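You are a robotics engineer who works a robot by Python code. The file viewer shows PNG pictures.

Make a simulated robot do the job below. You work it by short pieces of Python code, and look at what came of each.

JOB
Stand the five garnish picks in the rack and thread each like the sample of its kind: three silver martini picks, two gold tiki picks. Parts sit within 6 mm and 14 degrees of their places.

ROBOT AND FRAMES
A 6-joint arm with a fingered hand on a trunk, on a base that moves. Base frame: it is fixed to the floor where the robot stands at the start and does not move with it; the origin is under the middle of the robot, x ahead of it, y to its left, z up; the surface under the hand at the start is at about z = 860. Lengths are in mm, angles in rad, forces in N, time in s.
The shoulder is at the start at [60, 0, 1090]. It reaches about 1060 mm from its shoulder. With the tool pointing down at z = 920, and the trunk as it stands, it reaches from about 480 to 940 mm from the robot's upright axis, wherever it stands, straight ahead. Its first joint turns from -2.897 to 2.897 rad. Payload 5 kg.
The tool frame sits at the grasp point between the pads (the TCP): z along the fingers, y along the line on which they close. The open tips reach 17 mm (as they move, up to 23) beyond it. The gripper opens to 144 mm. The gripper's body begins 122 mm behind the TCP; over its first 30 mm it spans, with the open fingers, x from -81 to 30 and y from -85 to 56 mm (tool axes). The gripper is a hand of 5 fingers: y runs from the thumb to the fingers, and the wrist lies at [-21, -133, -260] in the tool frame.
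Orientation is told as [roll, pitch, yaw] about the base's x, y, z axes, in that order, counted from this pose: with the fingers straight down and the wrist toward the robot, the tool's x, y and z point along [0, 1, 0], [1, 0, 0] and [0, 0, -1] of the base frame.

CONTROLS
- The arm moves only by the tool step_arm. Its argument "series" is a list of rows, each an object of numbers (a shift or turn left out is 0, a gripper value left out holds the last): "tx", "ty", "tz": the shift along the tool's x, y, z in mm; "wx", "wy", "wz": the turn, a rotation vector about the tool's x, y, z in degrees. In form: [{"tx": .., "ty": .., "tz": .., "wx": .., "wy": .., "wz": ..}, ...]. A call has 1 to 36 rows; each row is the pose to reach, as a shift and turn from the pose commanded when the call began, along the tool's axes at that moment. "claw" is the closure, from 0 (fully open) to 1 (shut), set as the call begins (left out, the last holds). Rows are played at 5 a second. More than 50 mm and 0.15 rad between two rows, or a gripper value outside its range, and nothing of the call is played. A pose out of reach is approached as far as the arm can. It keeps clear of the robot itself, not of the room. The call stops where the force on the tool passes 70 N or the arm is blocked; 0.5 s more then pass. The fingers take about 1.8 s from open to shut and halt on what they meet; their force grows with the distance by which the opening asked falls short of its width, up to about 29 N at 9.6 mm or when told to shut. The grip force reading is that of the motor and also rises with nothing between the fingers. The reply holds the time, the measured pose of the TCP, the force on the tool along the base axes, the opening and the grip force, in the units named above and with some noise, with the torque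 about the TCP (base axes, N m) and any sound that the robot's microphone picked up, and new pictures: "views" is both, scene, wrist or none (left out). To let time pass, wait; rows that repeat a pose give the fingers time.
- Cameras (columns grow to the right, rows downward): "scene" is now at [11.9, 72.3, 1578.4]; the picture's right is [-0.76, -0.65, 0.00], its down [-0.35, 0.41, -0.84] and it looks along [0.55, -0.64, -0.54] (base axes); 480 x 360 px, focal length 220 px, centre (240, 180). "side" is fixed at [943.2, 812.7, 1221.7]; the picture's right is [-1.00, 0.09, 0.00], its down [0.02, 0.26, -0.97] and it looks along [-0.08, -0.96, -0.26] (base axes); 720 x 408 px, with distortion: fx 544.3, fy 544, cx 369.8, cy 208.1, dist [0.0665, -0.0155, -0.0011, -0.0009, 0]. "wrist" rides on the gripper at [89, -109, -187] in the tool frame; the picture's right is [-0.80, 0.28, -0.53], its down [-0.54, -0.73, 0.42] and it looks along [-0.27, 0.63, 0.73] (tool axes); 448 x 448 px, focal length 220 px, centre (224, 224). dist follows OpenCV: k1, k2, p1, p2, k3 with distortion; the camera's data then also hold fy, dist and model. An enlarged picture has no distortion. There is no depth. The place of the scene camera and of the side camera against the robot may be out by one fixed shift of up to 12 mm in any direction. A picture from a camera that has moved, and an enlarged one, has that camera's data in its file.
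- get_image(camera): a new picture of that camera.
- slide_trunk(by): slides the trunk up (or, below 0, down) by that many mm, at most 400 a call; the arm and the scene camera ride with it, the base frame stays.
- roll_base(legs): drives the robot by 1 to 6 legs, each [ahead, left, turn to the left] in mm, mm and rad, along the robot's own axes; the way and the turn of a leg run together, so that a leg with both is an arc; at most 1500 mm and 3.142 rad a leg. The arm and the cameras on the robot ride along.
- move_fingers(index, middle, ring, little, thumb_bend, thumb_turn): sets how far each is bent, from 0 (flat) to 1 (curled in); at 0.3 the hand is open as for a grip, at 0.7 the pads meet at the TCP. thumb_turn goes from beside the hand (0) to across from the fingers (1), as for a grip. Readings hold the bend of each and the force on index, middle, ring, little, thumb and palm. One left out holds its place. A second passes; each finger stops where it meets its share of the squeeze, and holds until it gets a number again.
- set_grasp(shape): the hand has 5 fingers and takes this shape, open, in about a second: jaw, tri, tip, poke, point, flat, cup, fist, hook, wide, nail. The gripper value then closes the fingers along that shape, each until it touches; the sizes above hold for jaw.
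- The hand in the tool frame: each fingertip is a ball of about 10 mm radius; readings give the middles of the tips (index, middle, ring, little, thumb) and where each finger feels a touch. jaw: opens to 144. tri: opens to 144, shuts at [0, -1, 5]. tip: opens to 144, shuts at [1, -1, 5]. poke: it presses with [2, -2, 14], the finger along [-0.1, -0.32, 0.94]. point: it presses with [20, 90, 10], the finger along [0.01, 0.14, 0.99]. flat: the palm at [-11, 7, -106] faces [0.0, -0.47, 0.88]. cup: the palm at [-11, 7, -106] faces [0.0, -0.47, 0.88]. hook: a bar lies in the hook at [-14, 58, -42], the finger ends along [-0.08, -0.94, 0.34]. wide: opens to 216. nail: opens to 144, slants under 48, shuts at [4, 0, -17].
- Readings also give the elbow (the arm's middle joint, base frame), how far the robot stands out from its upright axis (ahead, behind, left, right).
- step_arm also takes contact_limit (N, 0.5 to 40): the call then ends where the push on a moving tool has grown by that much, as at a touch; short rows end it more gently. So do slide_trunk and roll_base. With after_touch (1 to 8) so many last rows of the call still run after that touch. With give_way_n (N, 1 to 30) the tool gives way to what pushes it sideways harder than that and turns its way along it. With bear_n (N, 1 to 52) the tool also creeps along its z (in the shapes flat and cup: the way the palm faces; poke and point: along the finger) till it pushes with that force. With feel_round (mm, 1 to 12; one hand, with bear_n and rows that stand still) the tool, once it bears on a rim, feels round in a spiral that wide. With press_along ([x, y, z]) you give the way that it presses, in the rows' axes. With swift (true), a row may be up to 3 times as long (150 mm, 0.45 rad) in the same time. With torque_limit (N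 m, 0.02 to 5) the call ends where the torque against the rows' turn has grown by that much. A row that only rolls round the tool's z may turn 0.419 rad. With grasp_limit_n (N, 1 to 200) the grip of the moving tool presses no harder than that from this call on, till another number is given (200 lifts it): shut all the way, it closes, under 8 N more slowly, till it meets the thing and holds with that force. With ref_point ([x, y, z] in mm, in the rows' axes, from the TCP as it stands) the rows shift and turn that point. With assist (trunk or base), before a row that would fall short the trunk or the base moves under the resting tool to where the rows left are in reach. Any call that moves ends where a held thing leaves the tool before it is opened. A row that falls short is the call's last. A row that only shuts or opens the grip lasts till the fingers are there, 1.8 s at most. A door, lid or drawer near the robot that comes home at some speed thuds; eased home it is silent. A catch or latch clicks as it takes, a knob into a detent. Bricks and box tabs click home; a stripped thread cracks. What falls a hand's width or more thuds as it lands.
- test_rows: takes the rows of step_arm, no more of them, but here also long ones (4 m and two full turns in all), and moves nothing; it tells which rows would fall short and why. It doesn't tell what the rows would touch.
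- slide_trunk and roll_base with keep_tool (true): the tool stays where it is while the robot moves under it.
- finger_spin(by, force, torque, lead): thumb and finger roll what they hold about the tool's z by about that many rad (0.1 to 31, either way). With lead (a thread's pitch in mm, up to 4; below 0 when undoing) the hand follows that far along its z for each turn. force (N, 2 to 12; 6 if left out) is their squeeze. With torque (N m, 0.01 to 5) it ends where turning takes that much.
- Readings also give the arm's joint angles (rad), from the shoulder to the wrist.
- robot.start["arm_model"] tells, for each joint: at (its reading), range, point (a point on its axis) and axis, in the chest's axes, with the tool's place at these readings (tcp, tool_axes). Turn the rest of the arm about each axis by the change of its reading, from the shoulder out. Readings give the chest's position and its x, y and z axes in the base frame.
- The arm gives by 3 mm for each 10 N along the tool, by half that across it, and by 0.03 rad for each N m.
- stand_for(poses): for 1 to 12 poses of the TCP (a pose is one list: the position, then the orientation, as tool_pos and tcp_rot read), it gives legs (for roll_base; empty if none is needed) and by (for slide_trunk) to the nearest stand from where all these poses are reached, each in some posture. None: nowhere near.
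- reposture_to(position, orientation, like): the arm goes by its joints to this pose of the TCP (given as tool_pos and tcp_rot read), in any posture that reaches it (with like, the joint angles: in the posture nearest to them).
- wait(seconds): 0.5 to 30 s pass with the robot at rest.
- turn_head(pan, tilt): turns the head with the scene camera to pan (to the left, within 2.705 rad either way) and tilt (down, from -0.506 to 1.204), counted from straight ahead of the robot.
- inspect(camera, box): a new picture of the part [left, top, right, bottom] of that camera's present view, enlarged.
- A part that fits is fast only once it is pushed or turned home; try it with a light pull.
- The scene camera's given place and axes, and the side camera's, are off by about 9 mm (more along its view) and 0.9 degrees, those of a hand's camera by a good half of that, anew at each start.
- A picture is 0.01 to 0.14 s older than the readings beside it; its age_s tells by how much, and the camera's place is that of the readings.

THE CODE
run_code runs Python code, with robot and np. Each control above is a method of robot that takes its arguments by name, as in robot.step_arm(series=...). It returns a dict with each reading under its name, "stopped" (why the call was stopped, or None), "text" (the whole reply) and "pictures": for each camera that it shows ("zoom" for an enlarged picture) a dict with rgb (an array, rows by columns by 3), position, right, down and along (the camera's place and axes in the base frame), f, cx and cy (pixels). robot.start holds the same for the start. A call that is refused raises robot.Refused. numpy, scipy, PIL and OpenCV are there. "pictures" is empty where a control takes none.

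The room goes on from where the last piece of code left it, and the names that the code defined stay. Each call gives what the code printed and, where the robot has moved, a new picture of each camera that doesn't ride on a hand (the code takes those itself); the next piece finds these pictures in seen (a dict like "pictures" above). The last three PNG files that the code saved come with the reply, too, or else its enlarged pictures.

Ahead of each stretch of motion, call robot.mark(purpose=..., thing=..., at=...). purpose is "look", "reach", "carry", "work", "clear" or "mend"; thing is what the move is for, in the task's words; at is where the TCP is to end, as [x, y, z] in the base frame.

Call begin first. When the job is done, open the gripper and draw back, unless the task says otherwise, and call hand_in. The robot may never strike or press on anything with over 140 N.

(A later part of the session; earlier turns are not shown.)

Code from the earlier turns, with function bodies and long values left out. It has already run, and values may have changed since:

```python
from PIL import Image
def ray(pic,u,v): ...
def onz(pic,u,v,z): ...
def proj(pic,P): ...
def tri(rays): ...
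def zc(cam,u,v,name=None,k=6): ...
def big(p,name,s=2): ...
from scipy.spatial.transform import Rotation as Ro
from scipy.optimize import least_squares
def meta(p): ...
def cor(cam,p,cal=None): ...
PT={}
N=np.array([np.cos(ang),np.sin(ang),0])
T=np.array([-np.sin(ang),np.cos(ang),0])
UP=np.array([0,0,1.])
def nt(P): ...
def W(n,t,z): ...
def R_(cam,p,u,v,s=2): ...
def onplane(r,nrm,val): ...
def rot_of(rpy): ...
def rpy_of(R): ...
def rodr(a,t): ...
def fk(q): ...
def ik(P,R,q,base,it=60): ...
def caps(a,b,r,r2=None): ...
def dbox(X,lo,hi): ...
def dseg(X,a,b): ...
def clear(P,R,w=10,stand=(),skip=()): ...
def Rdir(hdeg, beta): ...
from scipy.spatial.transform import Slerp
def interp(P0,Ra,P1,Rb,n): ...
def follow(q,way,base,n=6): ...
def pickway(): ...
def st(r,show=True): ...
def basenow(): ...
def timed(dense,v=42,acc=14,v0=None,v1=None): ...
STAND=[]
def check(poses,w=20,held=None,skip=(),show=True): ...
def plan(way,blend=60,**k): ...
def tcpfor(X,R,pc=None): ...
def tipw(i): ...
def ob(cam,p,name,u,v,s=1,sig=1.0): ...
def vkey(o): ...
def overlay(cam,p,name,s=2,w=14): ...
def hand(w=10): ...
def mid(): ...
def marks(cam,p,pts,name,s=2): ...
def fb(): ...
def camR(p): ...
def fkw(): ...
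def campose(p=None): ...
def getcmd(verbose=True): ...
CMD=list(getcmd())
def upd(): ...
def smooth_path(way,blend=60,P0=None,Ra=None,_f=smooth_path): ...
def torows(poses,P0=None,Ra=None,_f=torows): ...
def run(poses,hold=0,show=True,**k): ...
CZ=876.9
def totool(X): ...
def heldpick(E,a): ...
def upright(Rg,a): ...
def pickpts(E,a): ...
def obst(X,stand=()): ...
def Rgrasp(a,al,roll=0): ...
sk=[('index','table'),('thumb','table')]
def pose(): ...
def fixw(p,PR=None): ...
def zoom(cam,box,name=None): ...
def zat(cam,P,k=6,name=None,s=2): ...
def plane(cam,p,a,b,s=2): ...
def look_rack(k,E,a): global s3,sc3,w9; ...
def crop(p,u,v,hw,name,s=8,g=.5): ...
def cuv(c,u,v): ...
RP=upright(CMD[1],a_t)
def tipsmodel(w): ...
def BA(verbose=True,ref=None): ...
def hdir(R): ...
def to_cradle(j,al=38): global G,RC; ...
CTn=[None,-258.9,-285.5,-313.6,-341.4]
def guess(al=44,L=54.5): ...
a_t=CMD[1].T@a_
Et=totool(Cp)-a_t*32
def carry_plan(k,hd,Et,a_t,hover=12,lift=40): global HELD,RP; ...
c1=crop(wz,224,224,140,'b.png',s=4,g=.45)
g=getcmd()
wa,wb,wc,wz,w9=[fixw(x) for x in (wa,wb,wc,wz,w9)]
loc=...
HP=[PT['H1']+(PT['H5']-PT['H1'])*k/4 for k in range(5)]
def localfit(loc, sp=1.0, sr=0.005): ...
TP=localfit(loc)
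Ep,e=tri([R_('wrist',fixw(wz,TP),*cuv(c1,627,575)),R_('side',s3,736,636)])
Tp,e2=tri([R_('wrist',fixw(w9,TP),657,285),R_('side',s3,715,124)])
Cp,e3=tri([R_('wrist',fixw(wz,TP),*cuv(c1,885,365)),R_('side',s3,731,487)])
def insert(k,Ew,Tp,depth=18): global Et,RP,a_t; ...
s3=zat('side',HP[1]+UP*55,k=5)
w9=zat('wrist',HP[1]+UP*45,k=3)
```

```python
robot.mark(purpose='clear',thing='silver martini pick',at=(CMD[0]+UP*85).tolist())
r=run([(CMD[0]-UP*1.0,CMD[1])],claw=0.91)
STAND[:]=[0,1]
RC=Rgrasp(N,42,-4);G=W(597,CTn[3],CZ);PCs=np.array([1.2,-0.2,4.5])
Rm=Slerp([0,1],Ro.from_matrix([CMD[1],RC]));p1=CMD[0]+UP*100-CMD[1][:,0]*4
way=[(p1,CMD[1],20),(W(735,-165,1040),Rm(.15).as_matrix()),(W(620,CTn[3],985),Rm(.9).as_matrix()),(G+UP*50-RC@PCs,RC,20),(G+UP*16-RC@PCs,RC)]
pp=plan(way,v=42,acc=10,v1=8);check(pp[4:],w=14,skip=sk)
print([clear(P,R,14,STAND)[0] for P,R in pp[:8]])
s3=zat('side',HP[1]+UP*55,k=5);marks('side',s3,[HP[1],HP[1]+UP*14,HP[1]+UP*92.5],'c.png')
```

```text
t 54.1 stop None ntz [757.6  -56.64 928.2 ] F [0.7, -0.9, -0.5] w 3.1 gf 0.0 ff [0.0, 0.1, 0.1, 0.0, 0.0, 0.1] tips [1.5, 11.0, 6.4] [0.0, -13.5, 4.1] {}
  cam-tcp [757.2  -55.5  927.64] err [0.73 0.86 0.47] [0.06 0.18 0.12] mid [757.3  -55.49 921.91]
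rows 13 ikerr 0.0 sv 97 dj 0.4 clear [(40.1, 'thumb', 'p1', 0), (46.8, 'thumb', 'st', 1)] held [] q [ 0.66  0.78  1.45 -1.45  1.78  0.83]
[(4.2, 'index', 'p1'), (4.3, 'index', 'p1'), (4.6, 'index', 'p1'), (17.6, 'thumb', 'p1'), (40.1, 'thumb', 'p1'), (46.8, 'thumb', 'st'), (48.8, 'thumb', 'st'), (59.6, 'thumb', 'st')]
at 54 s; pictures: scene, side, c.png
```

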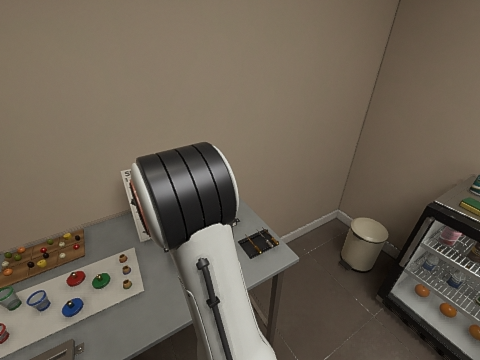

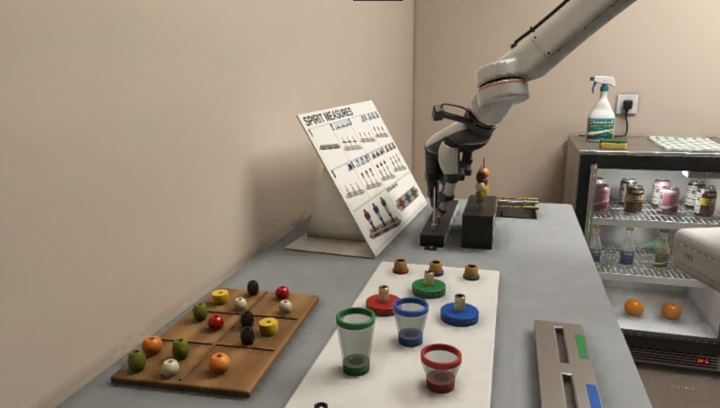

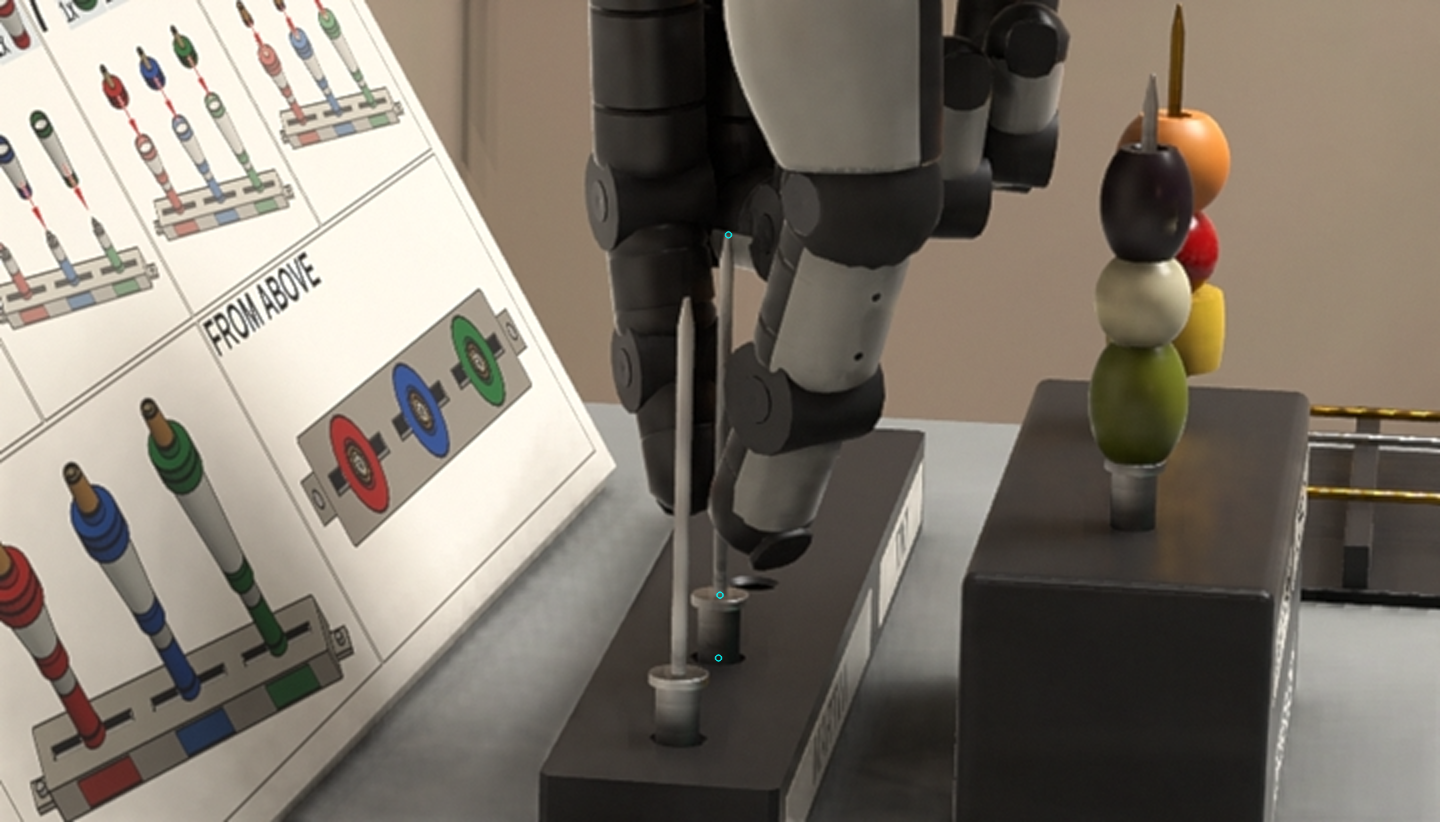

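```python
robot.mark(purpose='reach',thing='silver martini pick',at=(G-RC@PCs).tolist())
r=run(pp,claw=0.91)
def recmd():
    g=getcmd(False);d=CMD[0]-g[0];print('drift',nt(d),np.degrees(Ro.from_matrix(CMD[1]@g[1].T).magnitude()).round(2))
    CMD[:]=[g[0]+d*.25,Slerp([0,1],Ro.from_matrix([g[1],CMD[1]]))(.4).as_matrix()]
recmd()
cp=[PT[k+str(i)] for k in 'CTE' for i in (2,4,5)]
w9=zat('wrist',G+UP*5+N*15,k=3);marks('wrist',w9,cp+fb(),'a.png')
sc3=zat('scene',G,k=6);marks('scene',sc3,cp+fb(),'b.png',3)
```

```text
t 58.9 stop None ntz [ 600.07 -312.41  899.1 ] F [0.6, 0.0, 0.8] w 12.9 gf 0.1 ff [0.1, 0.1, 0.0, 0.0, 0.0, 0.1] tips [1.3, 15.9, 6.1] [0.4, -18.2, 3.9] {}
  cam-tcp [ 599.11 -311.7   898.6 ] err [-0.01  1.82  1.55] [0.06 0.04 0.17] mid [ 596.39 -313.52  892.7 ]
drift [ 0.04 -0.02 -0.23] 0.08
at 59 s; pictures: scene, side, a.png, b.png
```

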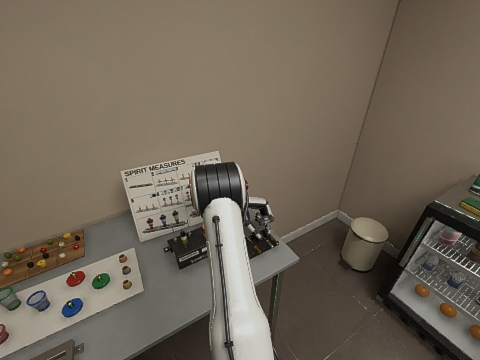

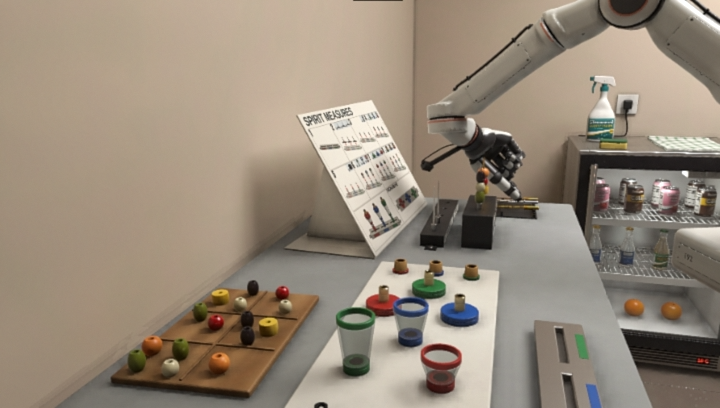

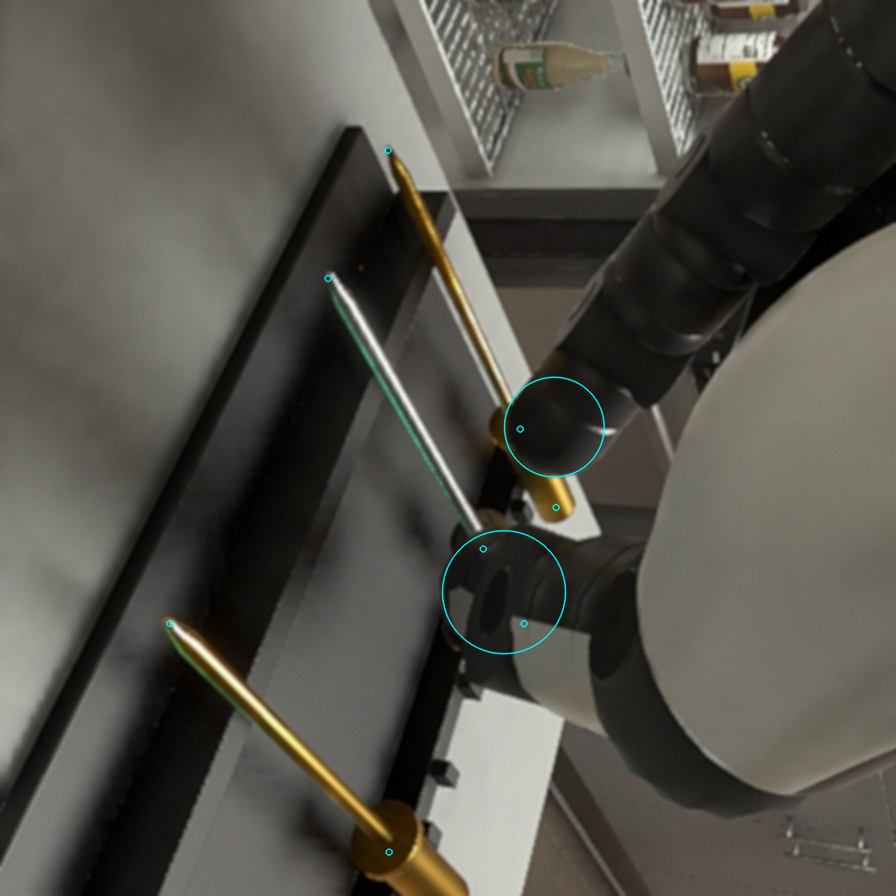

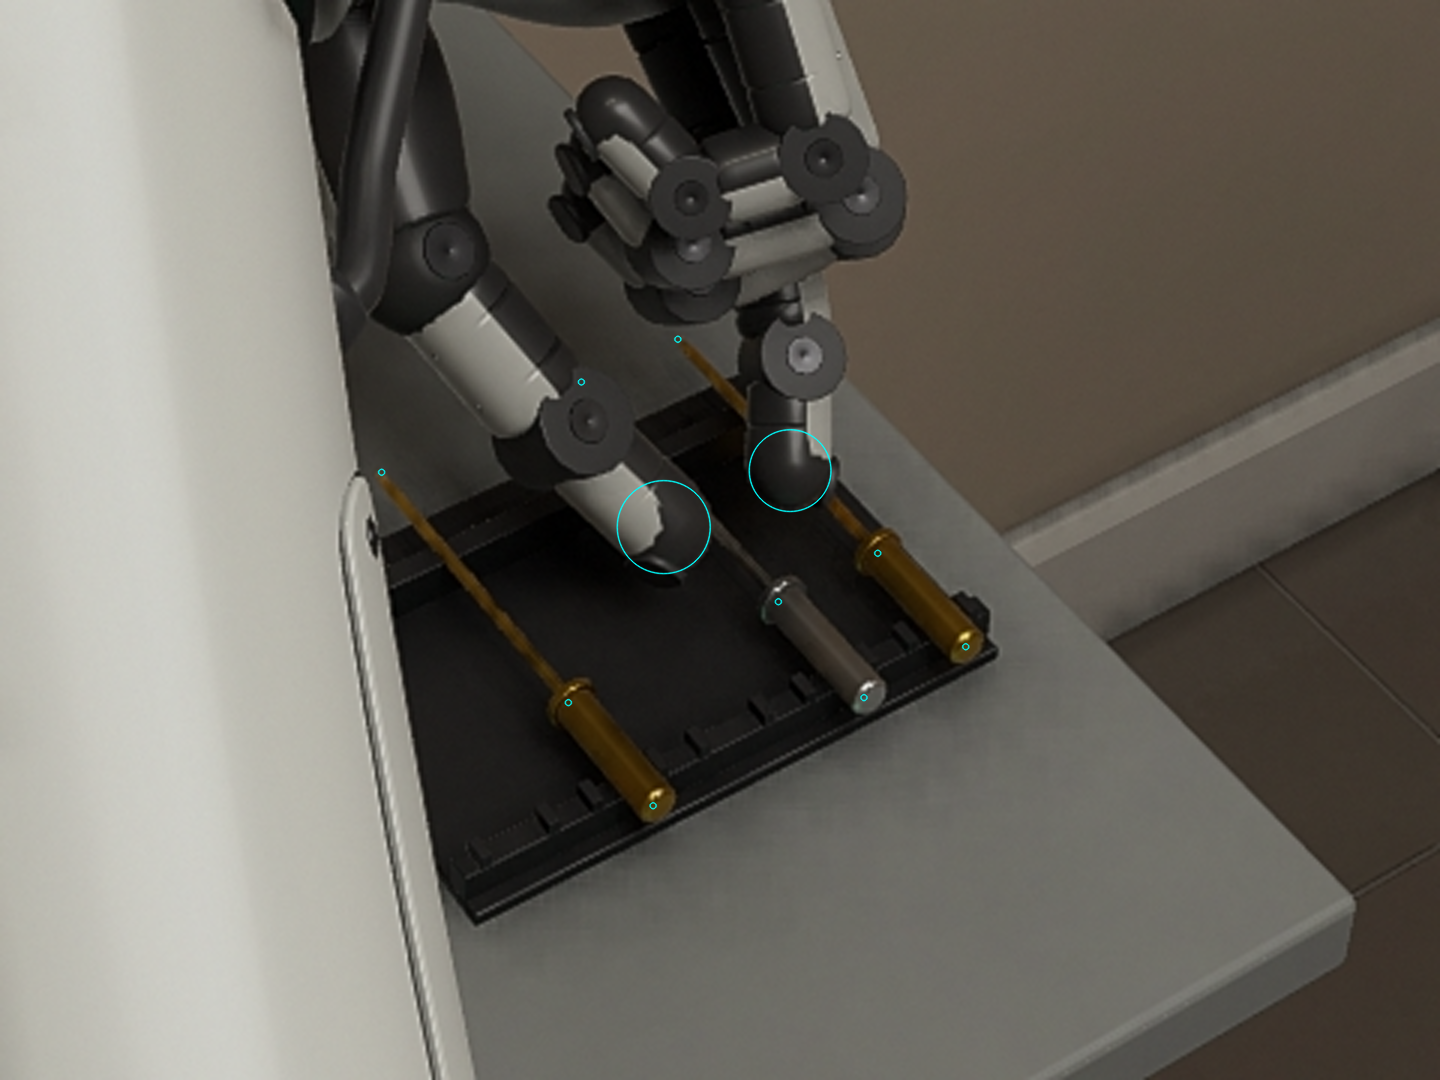

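```python
def grab(tt,claw=0.958,z=877.1):
    global G
    G=W(597,tt,z)
    r=run(plan([(G+UP*11-RC@PCs,RC,2),(G-RC@PCs,RC)],v=5,acc=3),claw=claw,contact_limit=3)
    if r['stopped'] or max(r['finger forces'])>0.6: return False
    r=run([tuple(CMD)],claw=1.0,grasp_limit_n=5);return True
ok=grab(-314.3);print(ok)
w9=zat('wrist',G+UP*5+N*15,k=3);marks('wrist',w9,cp+fb(),'a.png')
sc3=zat('scene',G,k=6);marks('scene',sc3,cp+fb(),'b.png',2)
```

```text
t 60.4 stop None ntz [ 600.63 -313.69  882.  ] F [1.2, -0.1, 0.8] w 5.7 gf 0.1 ff [0.1, 0.0, 0.1, 0.0, 0.7, 0.0] tips [2.2, 9.9, 6.5] [-0.9, -13.6, 3.6] {'touch': [None, None, None, None, [5.0, -16.1, 17.0]]}
  cam-tcp [ 600.48 -314.97  881.69] err [ 1.36 -0.76  0.44] [0.07 0.04 0.16] mid [ 596.23 -313.25  876.88]
False
at 61 s; pictures: scene, side, a.png, b.png
```

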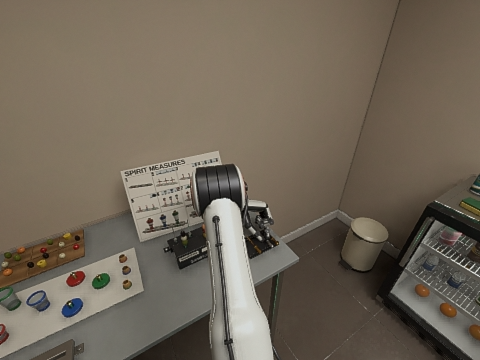

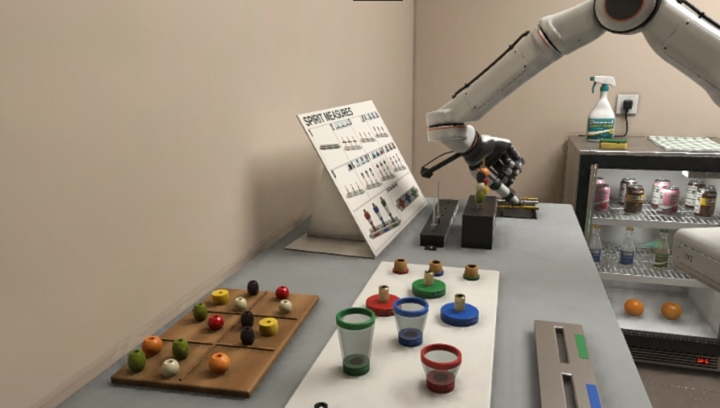

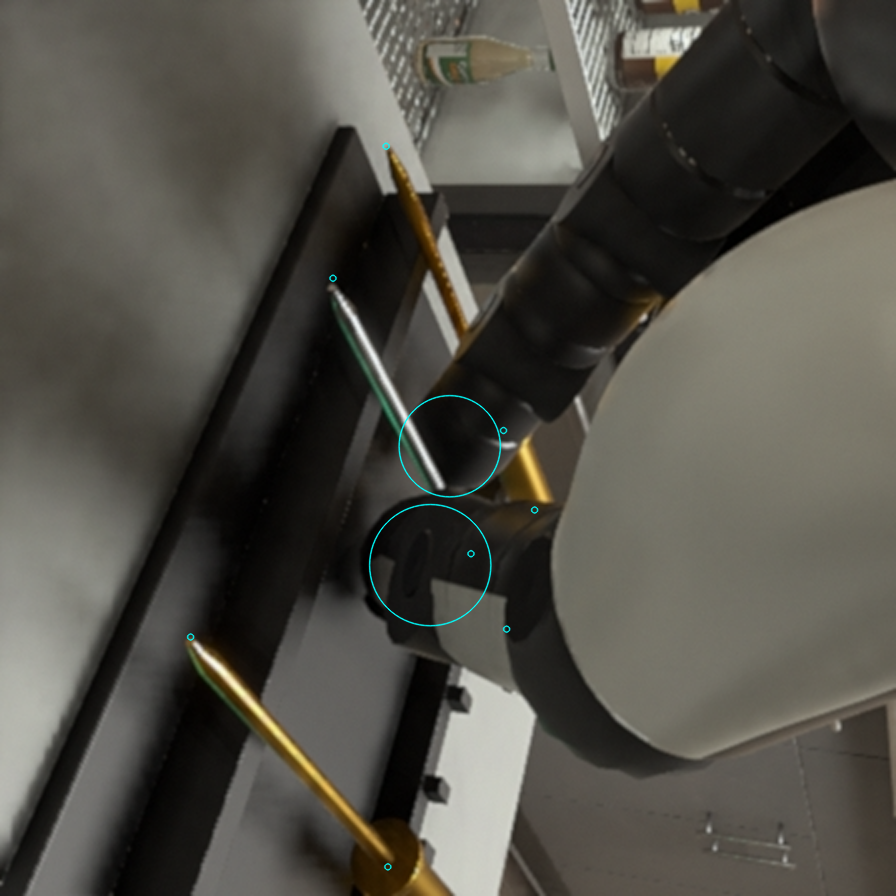

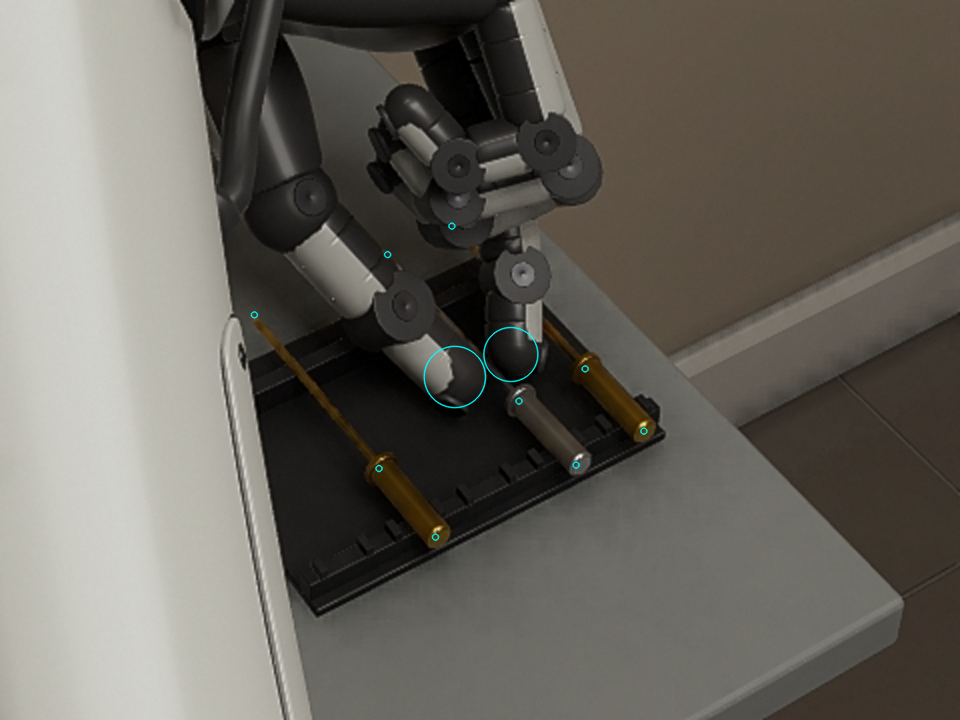

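```python
RC=Rgrasp(N,42,-2)
r=run([(G+UP*.5-RC@PCs,RC)],claw=1.0,grasp_limit_n=5)
Et,a_t=guess(46,52)
robot.mark(purpose='carry',thing='silver martini pick',at=(HP[2]+UP*36).tolist())
r=run(plan([(CMD[0]+UP*45,RC)],v=16,acc=7))
sc3=zat('scene',mid(),k=6);marks('scene',sc3,fb(),'b.png',2)
s3=zat('side',mid(),k=6);marks('side',s3,fb(),'c.png')
```

```text
t 61.2 stop None ntz [ 599.2  -313.25  882.6 ] F [-0.1, 0.3, -0.4] w 0.0 gf 4.6 ff [3.7, 0.1, 0.0, 0.0, 3.6, 0.1] tips [2.1, 7.8, 6.3] [0.6, -11.7, 3.9] {'touch': [[1.0, -0.2, 5.9], None, None, None, [0.4, -2.0, 5.1]]}
  cam-tcp [ 599.87 -313.44  882.4 ] err [0.75 0.92 0.65] [-0.12 -0.3   0.22] mid [ 596.7  -313.06  876.94]
t 62.6 stop None ntz [ 598.84 -314.33  927.2 ] F [-0.8, 0.5, -0.5] w 0.0 gf 5.0 ff [4.9, 0.0, 0.0, 0.0, 4.8, 0.0] tips [2.1, 7.8, 6.3] [0.2, -11.7, 3.9] {'touch': [[1.0, 1.1, 4.8], None, None, None, [1.2, -2.2, 4.6]]}
  cam-tcp [ 598.92 -314.57  926.42] err [-0.2  -0.21 -0.33] [-0.08  0.27 -0.23] mid [ 596.56 -313.06  922.07]
at 63 s; pictures: scene, side, b.png, c.png
```

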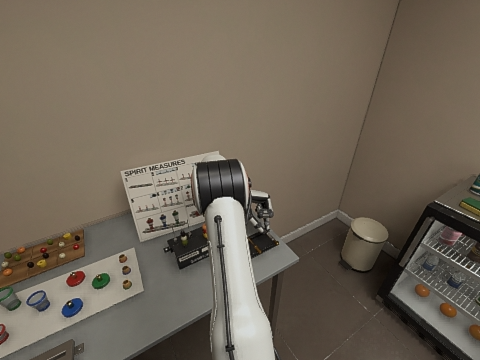

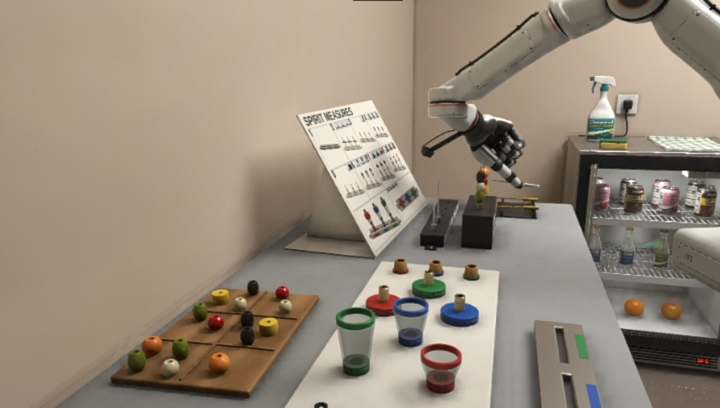

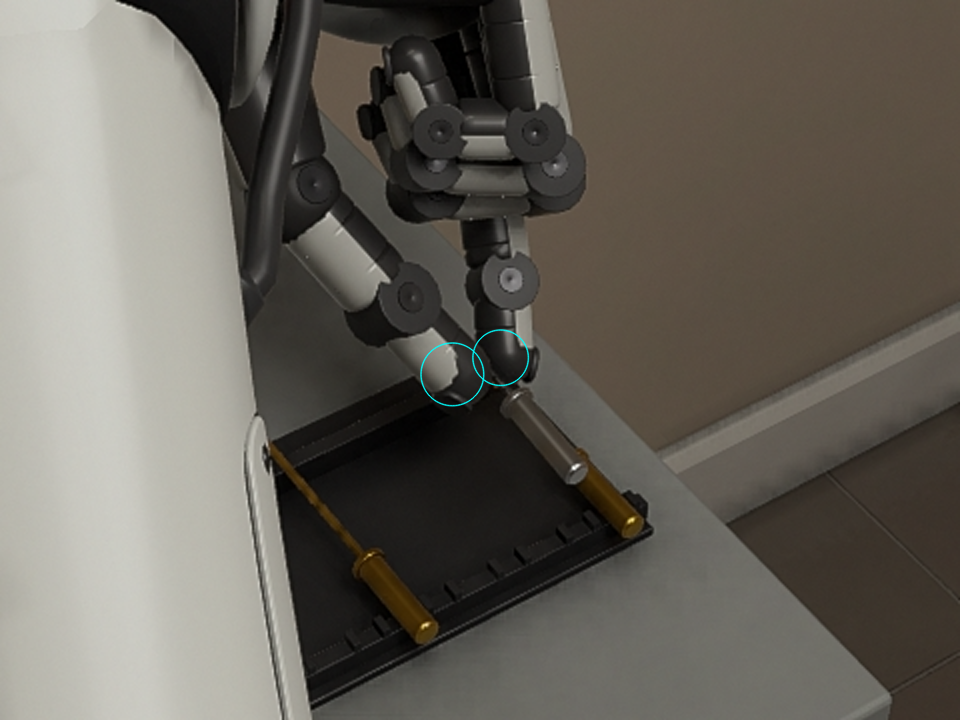

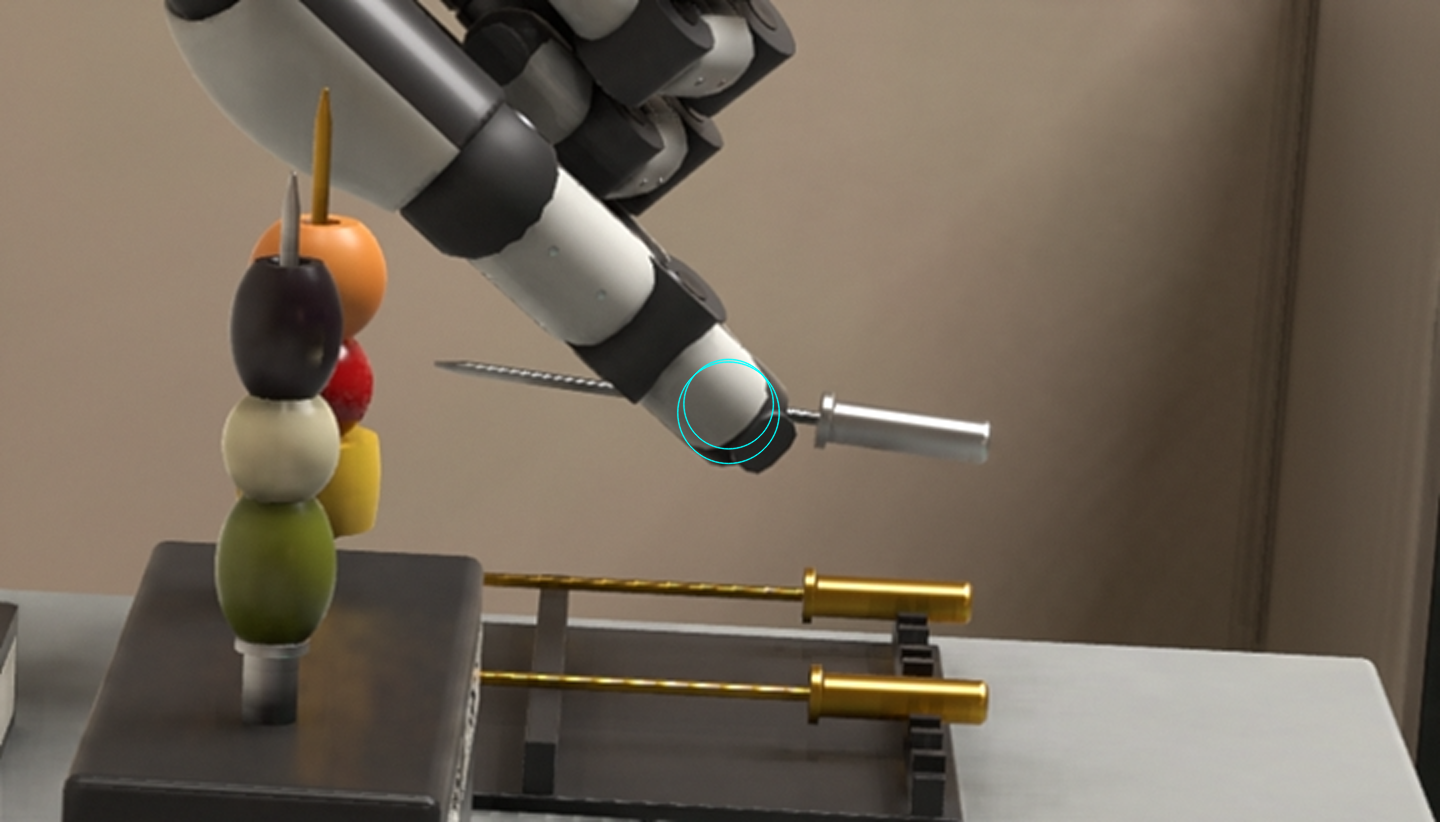

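```python
Et,a_t=guess(45.5,52);Et=Et+[-.2,-.8,-.2]
pp=carry_plan(2,95,Et,a_t,lift=15)
r=run(pp,grasp_limit_n=4.4)
recmd();look_rack(2,Et,a_t)
```

```text
rows 24 ikerr 0.0 sv 98 dj 0.16 clear [(37.8, 'thumb', 'block', 23), (40.7, 'thumb', 'block', 22)] held [(9.6, 'rack', 23), (14.4, 'rack', 22), (26.8, 'rack', 21)] q [ 0.99  0.67  1.57  0.73  1.36 -1.47]
[(16.1, 'thumb', 'block'), (21.1, 'thumb', 'rack'), (21.4, 'index', 'rack')]
t 67.7 stop None ntz [ 761.88 -117.86  950.7 ] F [-0.5, -0.6, 0.0] w 0.0 gf 4.2 ff [6.2, 0.0, 0.1, 0.0, 6.2, 0.1] tips [2.0, 5.3, 6.0] [0.1, -13.7, 5.4] {'touch': [[2.2, -3.5, 5.1], None, None, None, [1.7, -4.8, 4.9]]}
  cam-tcp [ 760.72 -118.48  952.38] err [0.37 0.84 1.17] [0.43 0.01 0.09] mid [ 756.22 -114.87  947.91]
drift [ 0.01  0.02 -0.01] 0.06
at 68 s; pictures: scene, side, a.png, b.png, c.png
```

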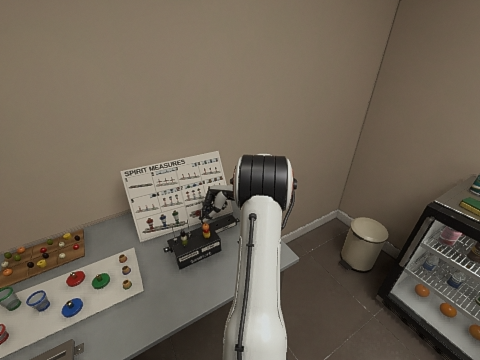

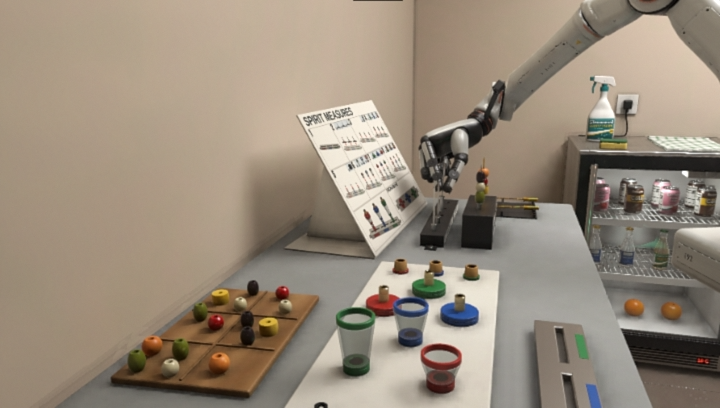

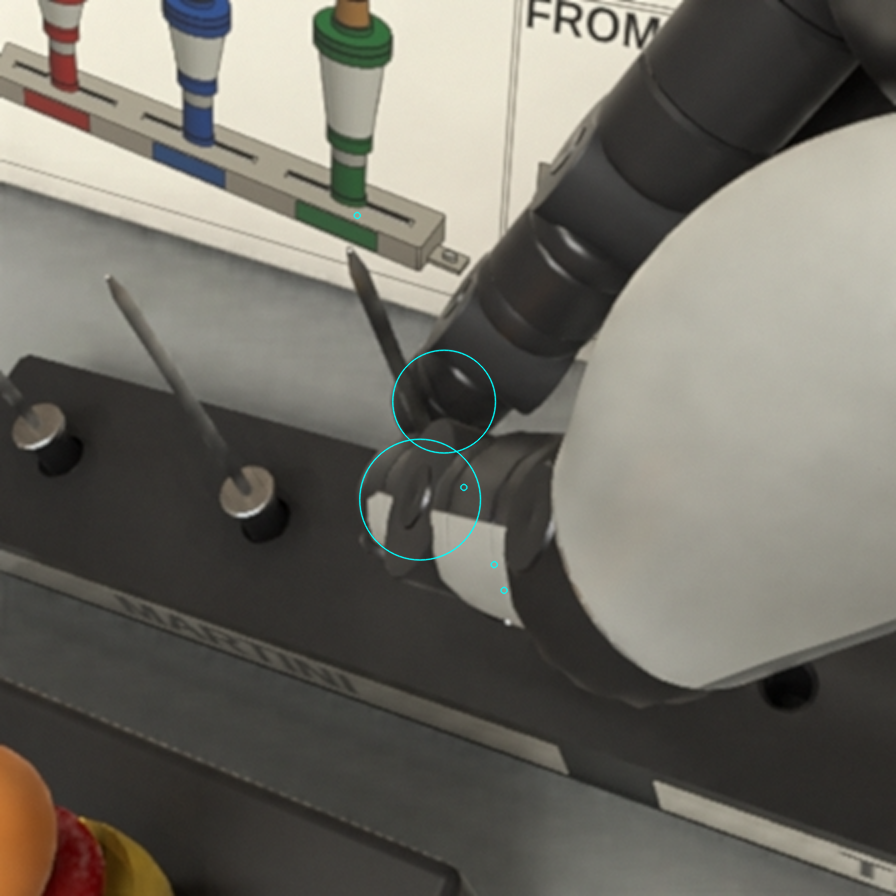

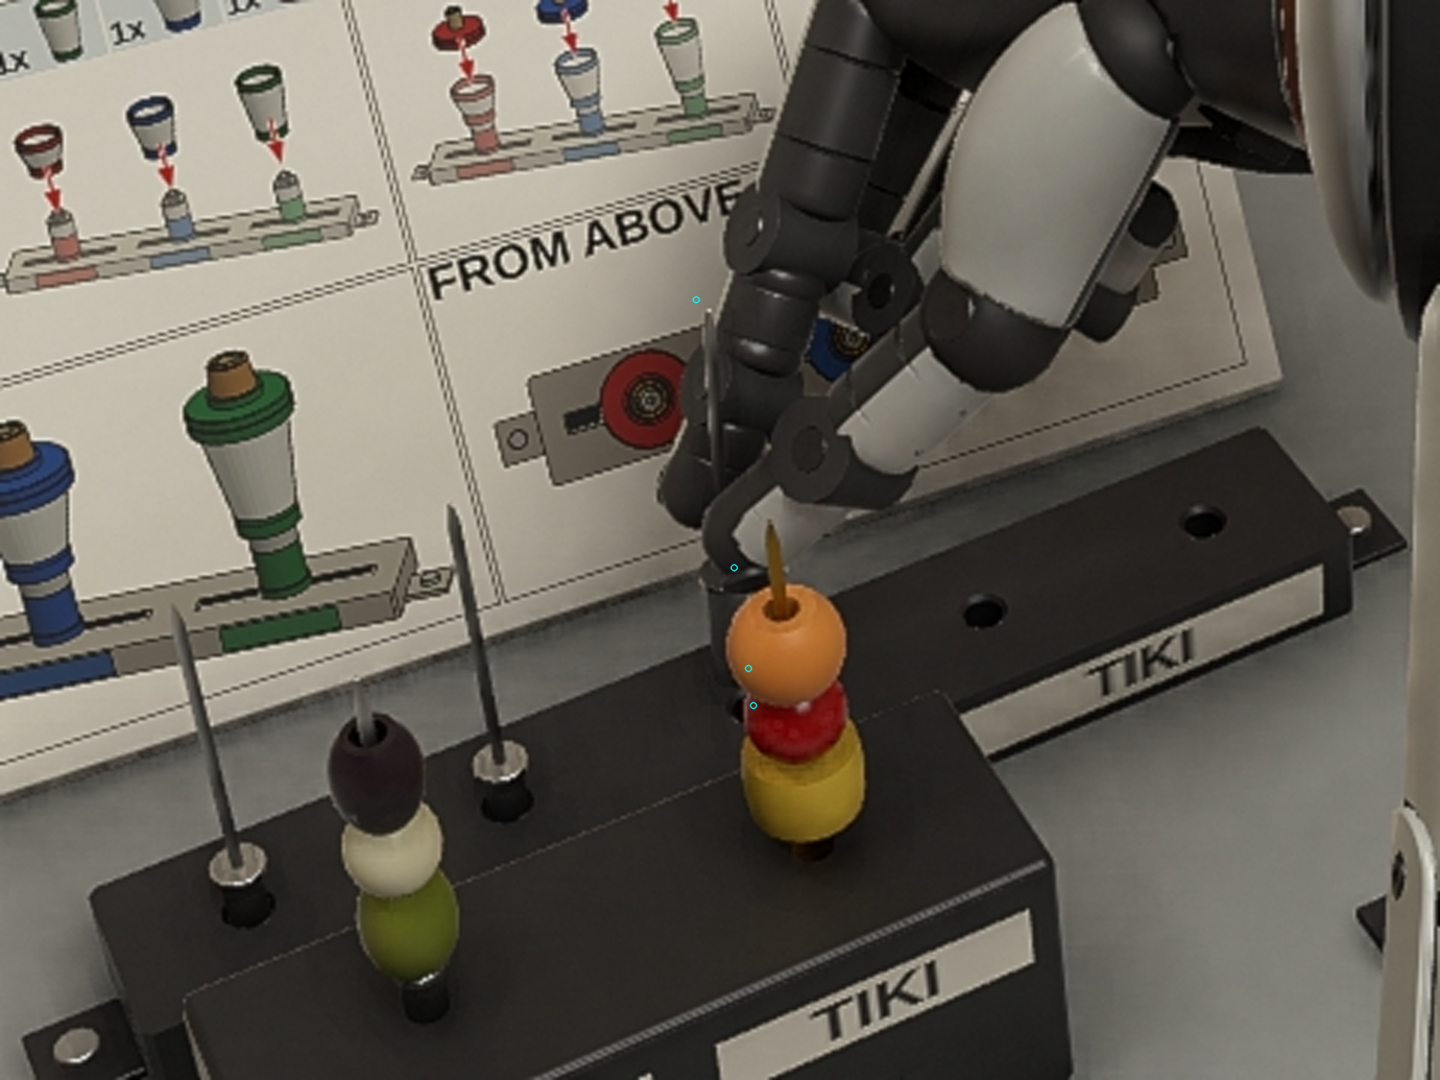

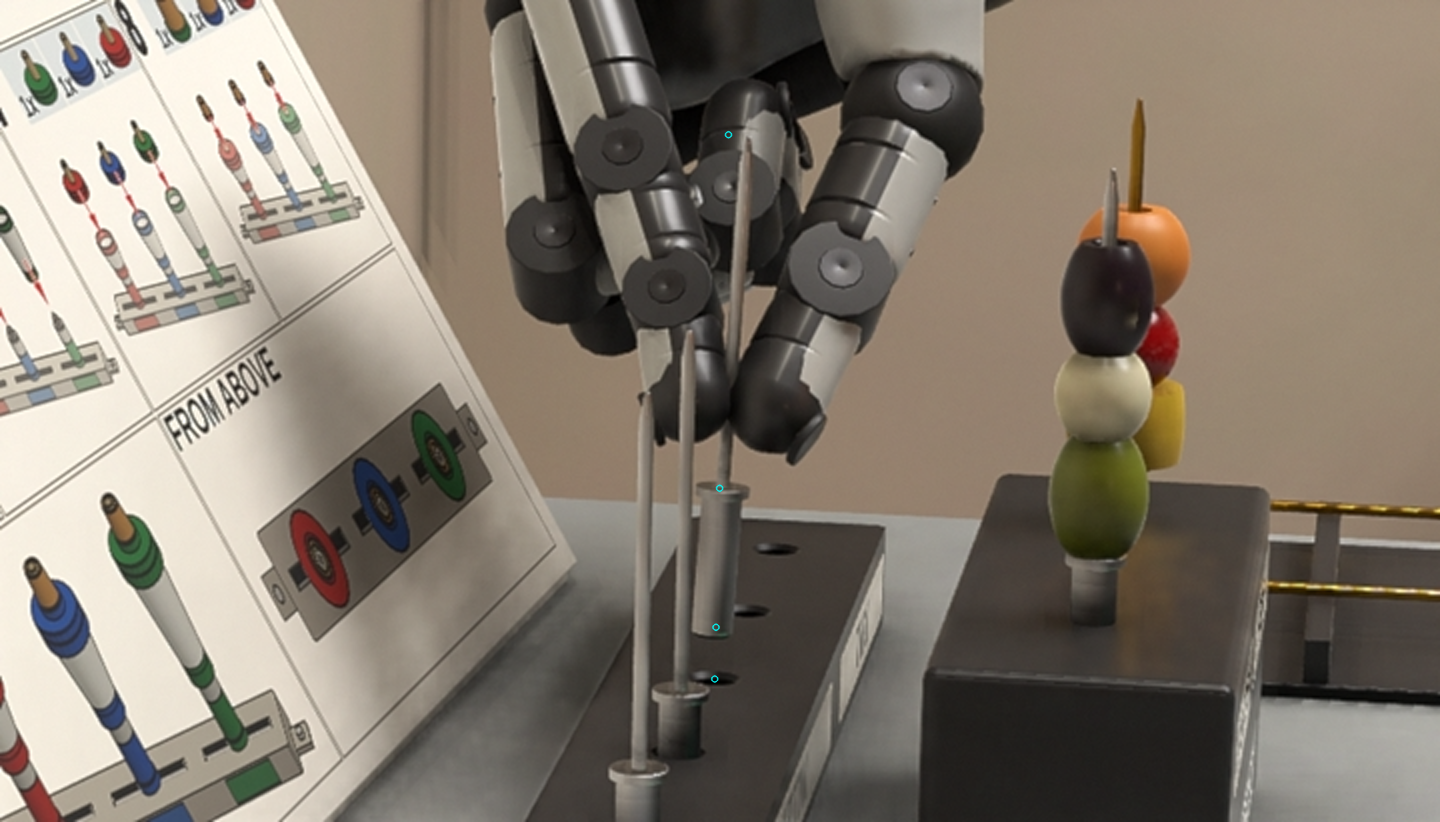

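```python
def fitline(lines,tips,L=112.):
    # lines: (cam,pic,uv1,uv2,s); tips: (cam,pic,u,v,s)
    Tp,e=tri([R_(*t) for t in tips]);pls=[plane(c,p,a,b,s) for c,p,a,b,s in lines]
    A=np.array([n for n,d in pls]);a=np.linalg.svd(A)[2][-1];a*=np.sign(a[2])
    out=[]
    for h in (0,L):
        X=Tp-a*h;B=np.r_[A,[a]];X=np.linalg.lstsq(B,np.r_[[d for n,d in pls],a@X],rcond=None)[0];out.append(X)
    print('tip',nt(Tp),np.round(e,1),'a',nt(a)*57.3,'E',nt(out[1]),'res',A@out[1]-[d for n,d in pls]);return out[1],out[0]
Ep,Tp=fitline([('wrist',w9,(351,249),(420,428),2),('scene',sc3,(709,312),(717,482),3),('side',s3,(749,141),(712,631),2)],[('wrist',w9,351,249,2),('scene',sc3,709,312,3),('side',s3,749,141,2)])
print(nt(HP[2]),[proj(cor('scene',sc3),X)*3 for X in (HP[3],HP[4],Ep,Ep+(Tp-Ep)*.28)],proj(cor('wrist',w9),HP[3])*2,proj(cor('wrist',w9),HP[1]+UP*92.5)*2)
c1=crop(sc3,245,215,35,'a.png',s=10,g=.45);print(c1)
```

```text
tip [ 754.61 -116.58 1006.77] [0.4 0.4 0.2] a [-2.45 -3.32 57.15] E [ 759.35 -109.94  895.07] res [-0.04  0.04 -0.04]
[ 759.2  -115.46  884.64] [array([984.64, 612.41]), array([1203.98,  524.05]), array([726.71, 681.88]), array([722. , 584.1])] [785.74 678.14] [109.25 267.64]
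(210, 180, 10)
at 68 s; pictures: a.png
```

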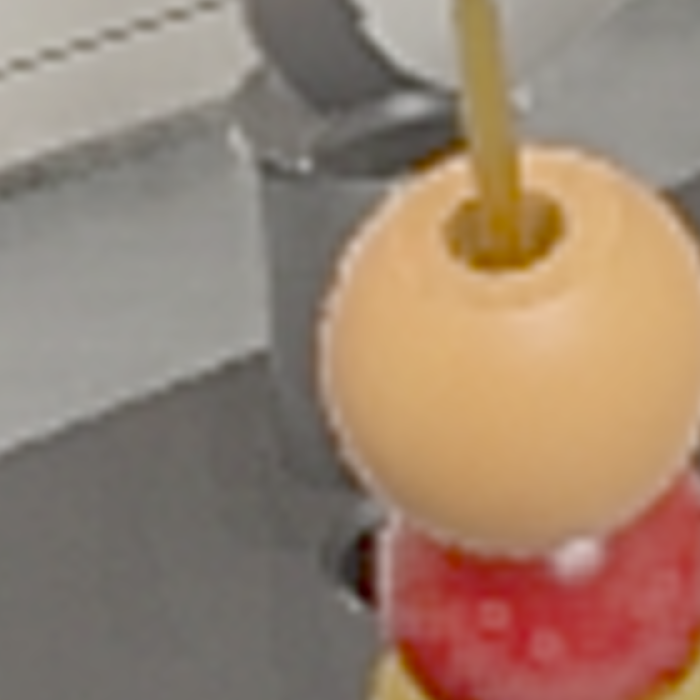

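```python
Ep,Tp=fitline([('scene',sc3,(709,312),(735,678),3),('side',s3,(749,141),(712,631),2)],[('wrist',w9,351,249,2),('scene',sc3,709,312,3),('side',s3,749,141,2)])
print([proj(cor('wrist',w9),Tp+(Ep-Tp)*s_)*2 for s_ in (0,.45)])
r=insert(2,Ep+T*.3,Tp,depth=18)
s3=zat('side',HP[2]+UP*55,k=5);marks('side',s3,[HP[2],HP[2]+UP*14,HP[2]+UP*92.5],'c.png')
```

```text
tip [ 754.61 -116.58 1006.77] [0.4 0.4 0.2] a [-2.52 -2.25 57.2 ] E [ 759.65 -112.23  894.97] res [-0. -0.]
[array([353.34, 246.38]), array([423.07, 417.38])]
rows 10 ikerr 0.0 sv 108 dj 0.02 clear [(23.5, 'index', 'rack', 9), (26.4, 'index', 'rack', 8)] held [] q [ 0.97  0.7   1.55  0.71  1.29 -1.43]
t 70.2 stop None ntz [ 762.41 -119.05  924.  ] F [0.5, 0.3, -0.8] w 0.0 gf 4.6 ff [6.4, 0.0, 0.0, 0.1, 6.1, 0.0] tips [2.0, 5.3, 6.0] [0.1, -13.7, 5.4] {'touch': [[1.9, -3.1, 5.8], None, None, None, [2.0, -5.4, 5.2]]}
  cam-tcp [ 762.68 -120.04  924.41] err [0.3  0.46 1.34] [ 0.18 -0.23 -0.02] mid [ 758.1  -116.19  919.76]
at 70 s; pictures: scene, side, c.png
```

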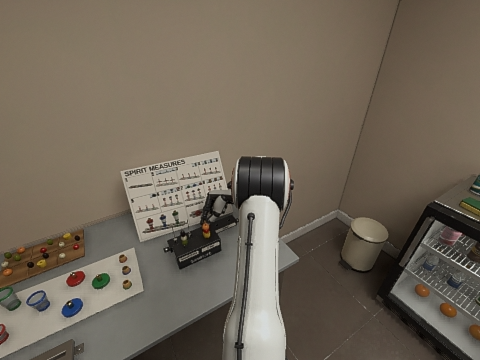

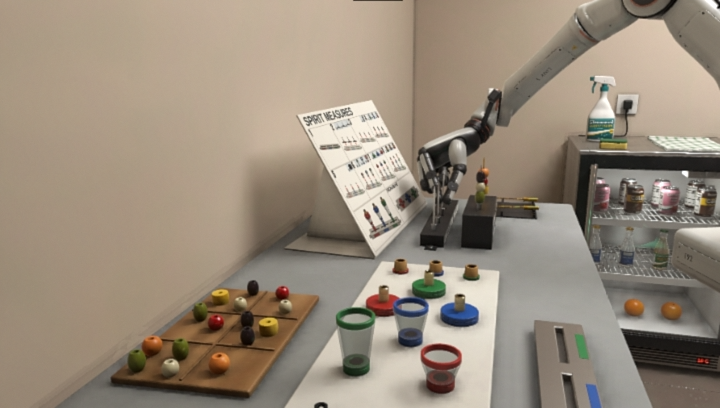

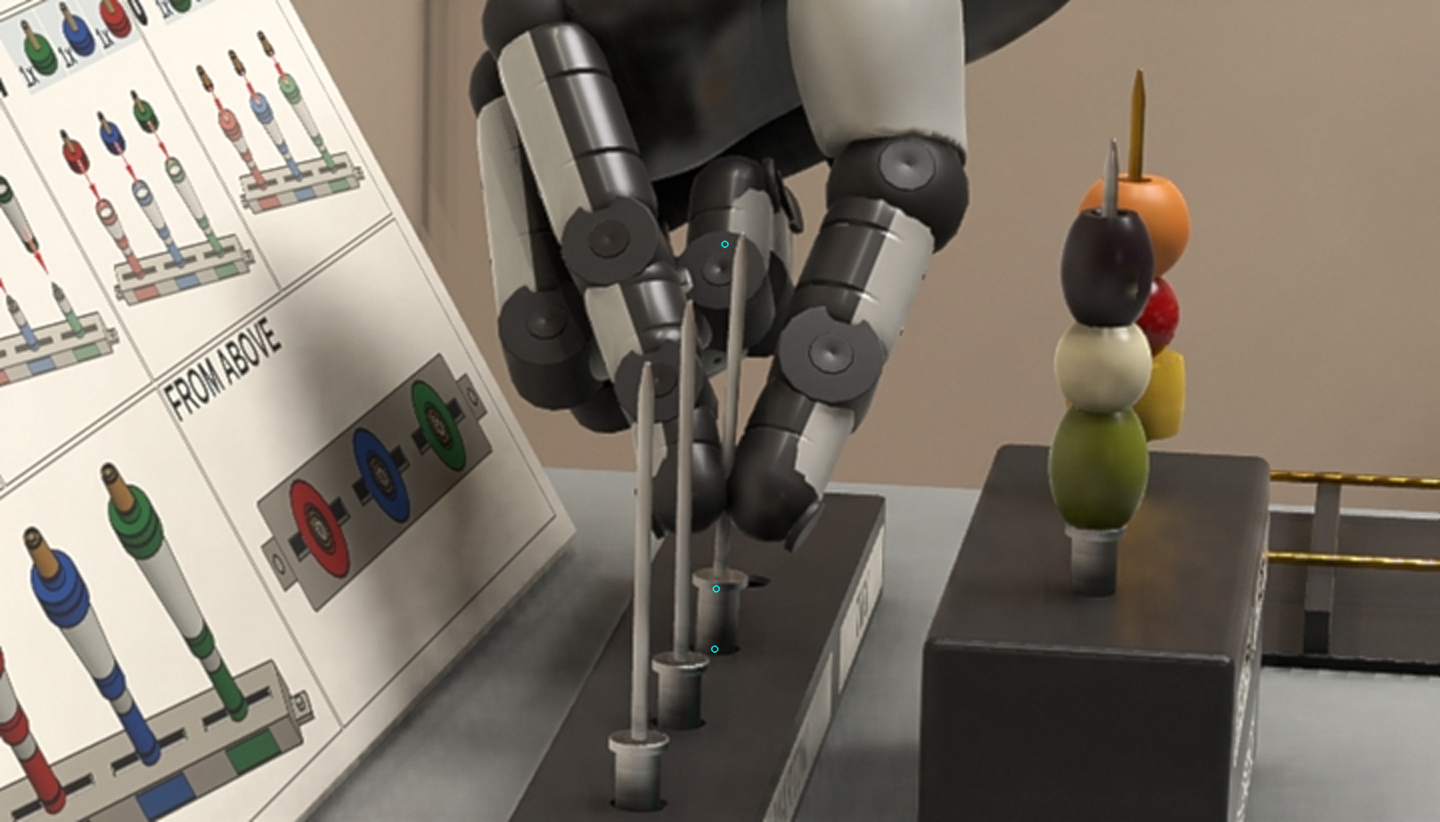

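```python
robot.mark(purpose='clear',thing='silver martini pick',at=(CMD[0]+UP*60-T*45).tolist())
r=run([tuple(CMD)],claw=0.89)
STAND[:]=[0,1,2]
def to_cradle(tt,al=44,ro=-1.5):
    global RC,G
    RC=Rgrasp(N,al,ro);G=W(597,tt,CZ)
    Rm=Slerp([0,1],Ro.from_matrix([CMD[1],RC]));p1=CMD[0]-hdir(CMD[1])*45+UP*60;n1=nt(p1)
    way=[(p1,CMD[1],25),(W(725,min(n1[1]-40,-200),1010),Rm(.25).as_matrix()),(W(620,tt,985),Rm(.9).as_matrix()),(G+UP*50-RC@PCs,RC,20),(G+UP*16-RC@PCs,RC)]
    pp=plan(way,v=42,acc=12,v1=8);check(pp,w=16,skip=sk);print(sorted([clear(P,R,16,STAND,sk)[0] for P,R in pp[2:]])[:2],clear(G-RC@PCs,RC,10,STAND,sk)[:2]);return pp
pp=to_cradle(-258)
if r['grip_width']>12:
    robot.mark(purpose='reach',thing='gold tiki pick',at=(G-RC@PCs).tolist())
    r=run(pp);recmd()
    cp=[PT[k+str(i)] for k in 'CTE' for i in (2,5)]
    w9=zat('wrist',G+UP*5+N*15,k=3);marks('wrist',w9,cp+fb(),'a.png')
    sc3=zat('scene',G,k=6);marks('scene',sc3,cp+fb(),'b.png',3)
```

```text
t 71.7 stop None ntz [ 762.57 -119.2   923.9 ] F [-0.3, 0.5, -0.4] w 16.6 gf 0.0 ff [0.0, 0.0, 0.0, 0.0, 0.0, 0.0] tips [0.6, 18.5, 6.6] [-0.2, -19.3, 4.1] {}
  cam-tcp [ 762.89 -120.17  924.27] err [0.51 0.32 1.2 ] [ 0.15 -0.22 -0.01] mid [ 762.41 -116.67  919.19]
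rows 22 ikerr 0.0 sv 99 dj 0.21 clear [(4.6, 'thumb', 'p2', 0), (10.5, 'thumb', 'p2', 1)] held [] q [ 0.59  0.76  1.49 -1.41  1.85  0.8 ]
[(24.6, 'cam', 'p2'), (24.6, 'cam', 'p2')] [(23.6, 'cam', 'p2'), (34.3, 'wrist', 'st')]
t 76.5 stop None ntz [ 597.99 -257.1   896.6 ] F [0.3, 0.4, -0.5] w 16.3 gf 0.1 ff [0.1, 0.1, 0.1, 0.1, 0.1, 0.0] tips [1.4, 17.3, 5.7] [-0.3, -19.9, 4.5] {}
  cam-tcp [ 598.3  -258.41  895.5 ] err [-0.97 -0.32 -1.48] [-0.06  0.15  0.06] mid [ 596.13 -257.83  892.86]
drift [-0.05 -0.22  0.02] 0.1
at 77 s; pictures: scene, side, a.png, b.png
```

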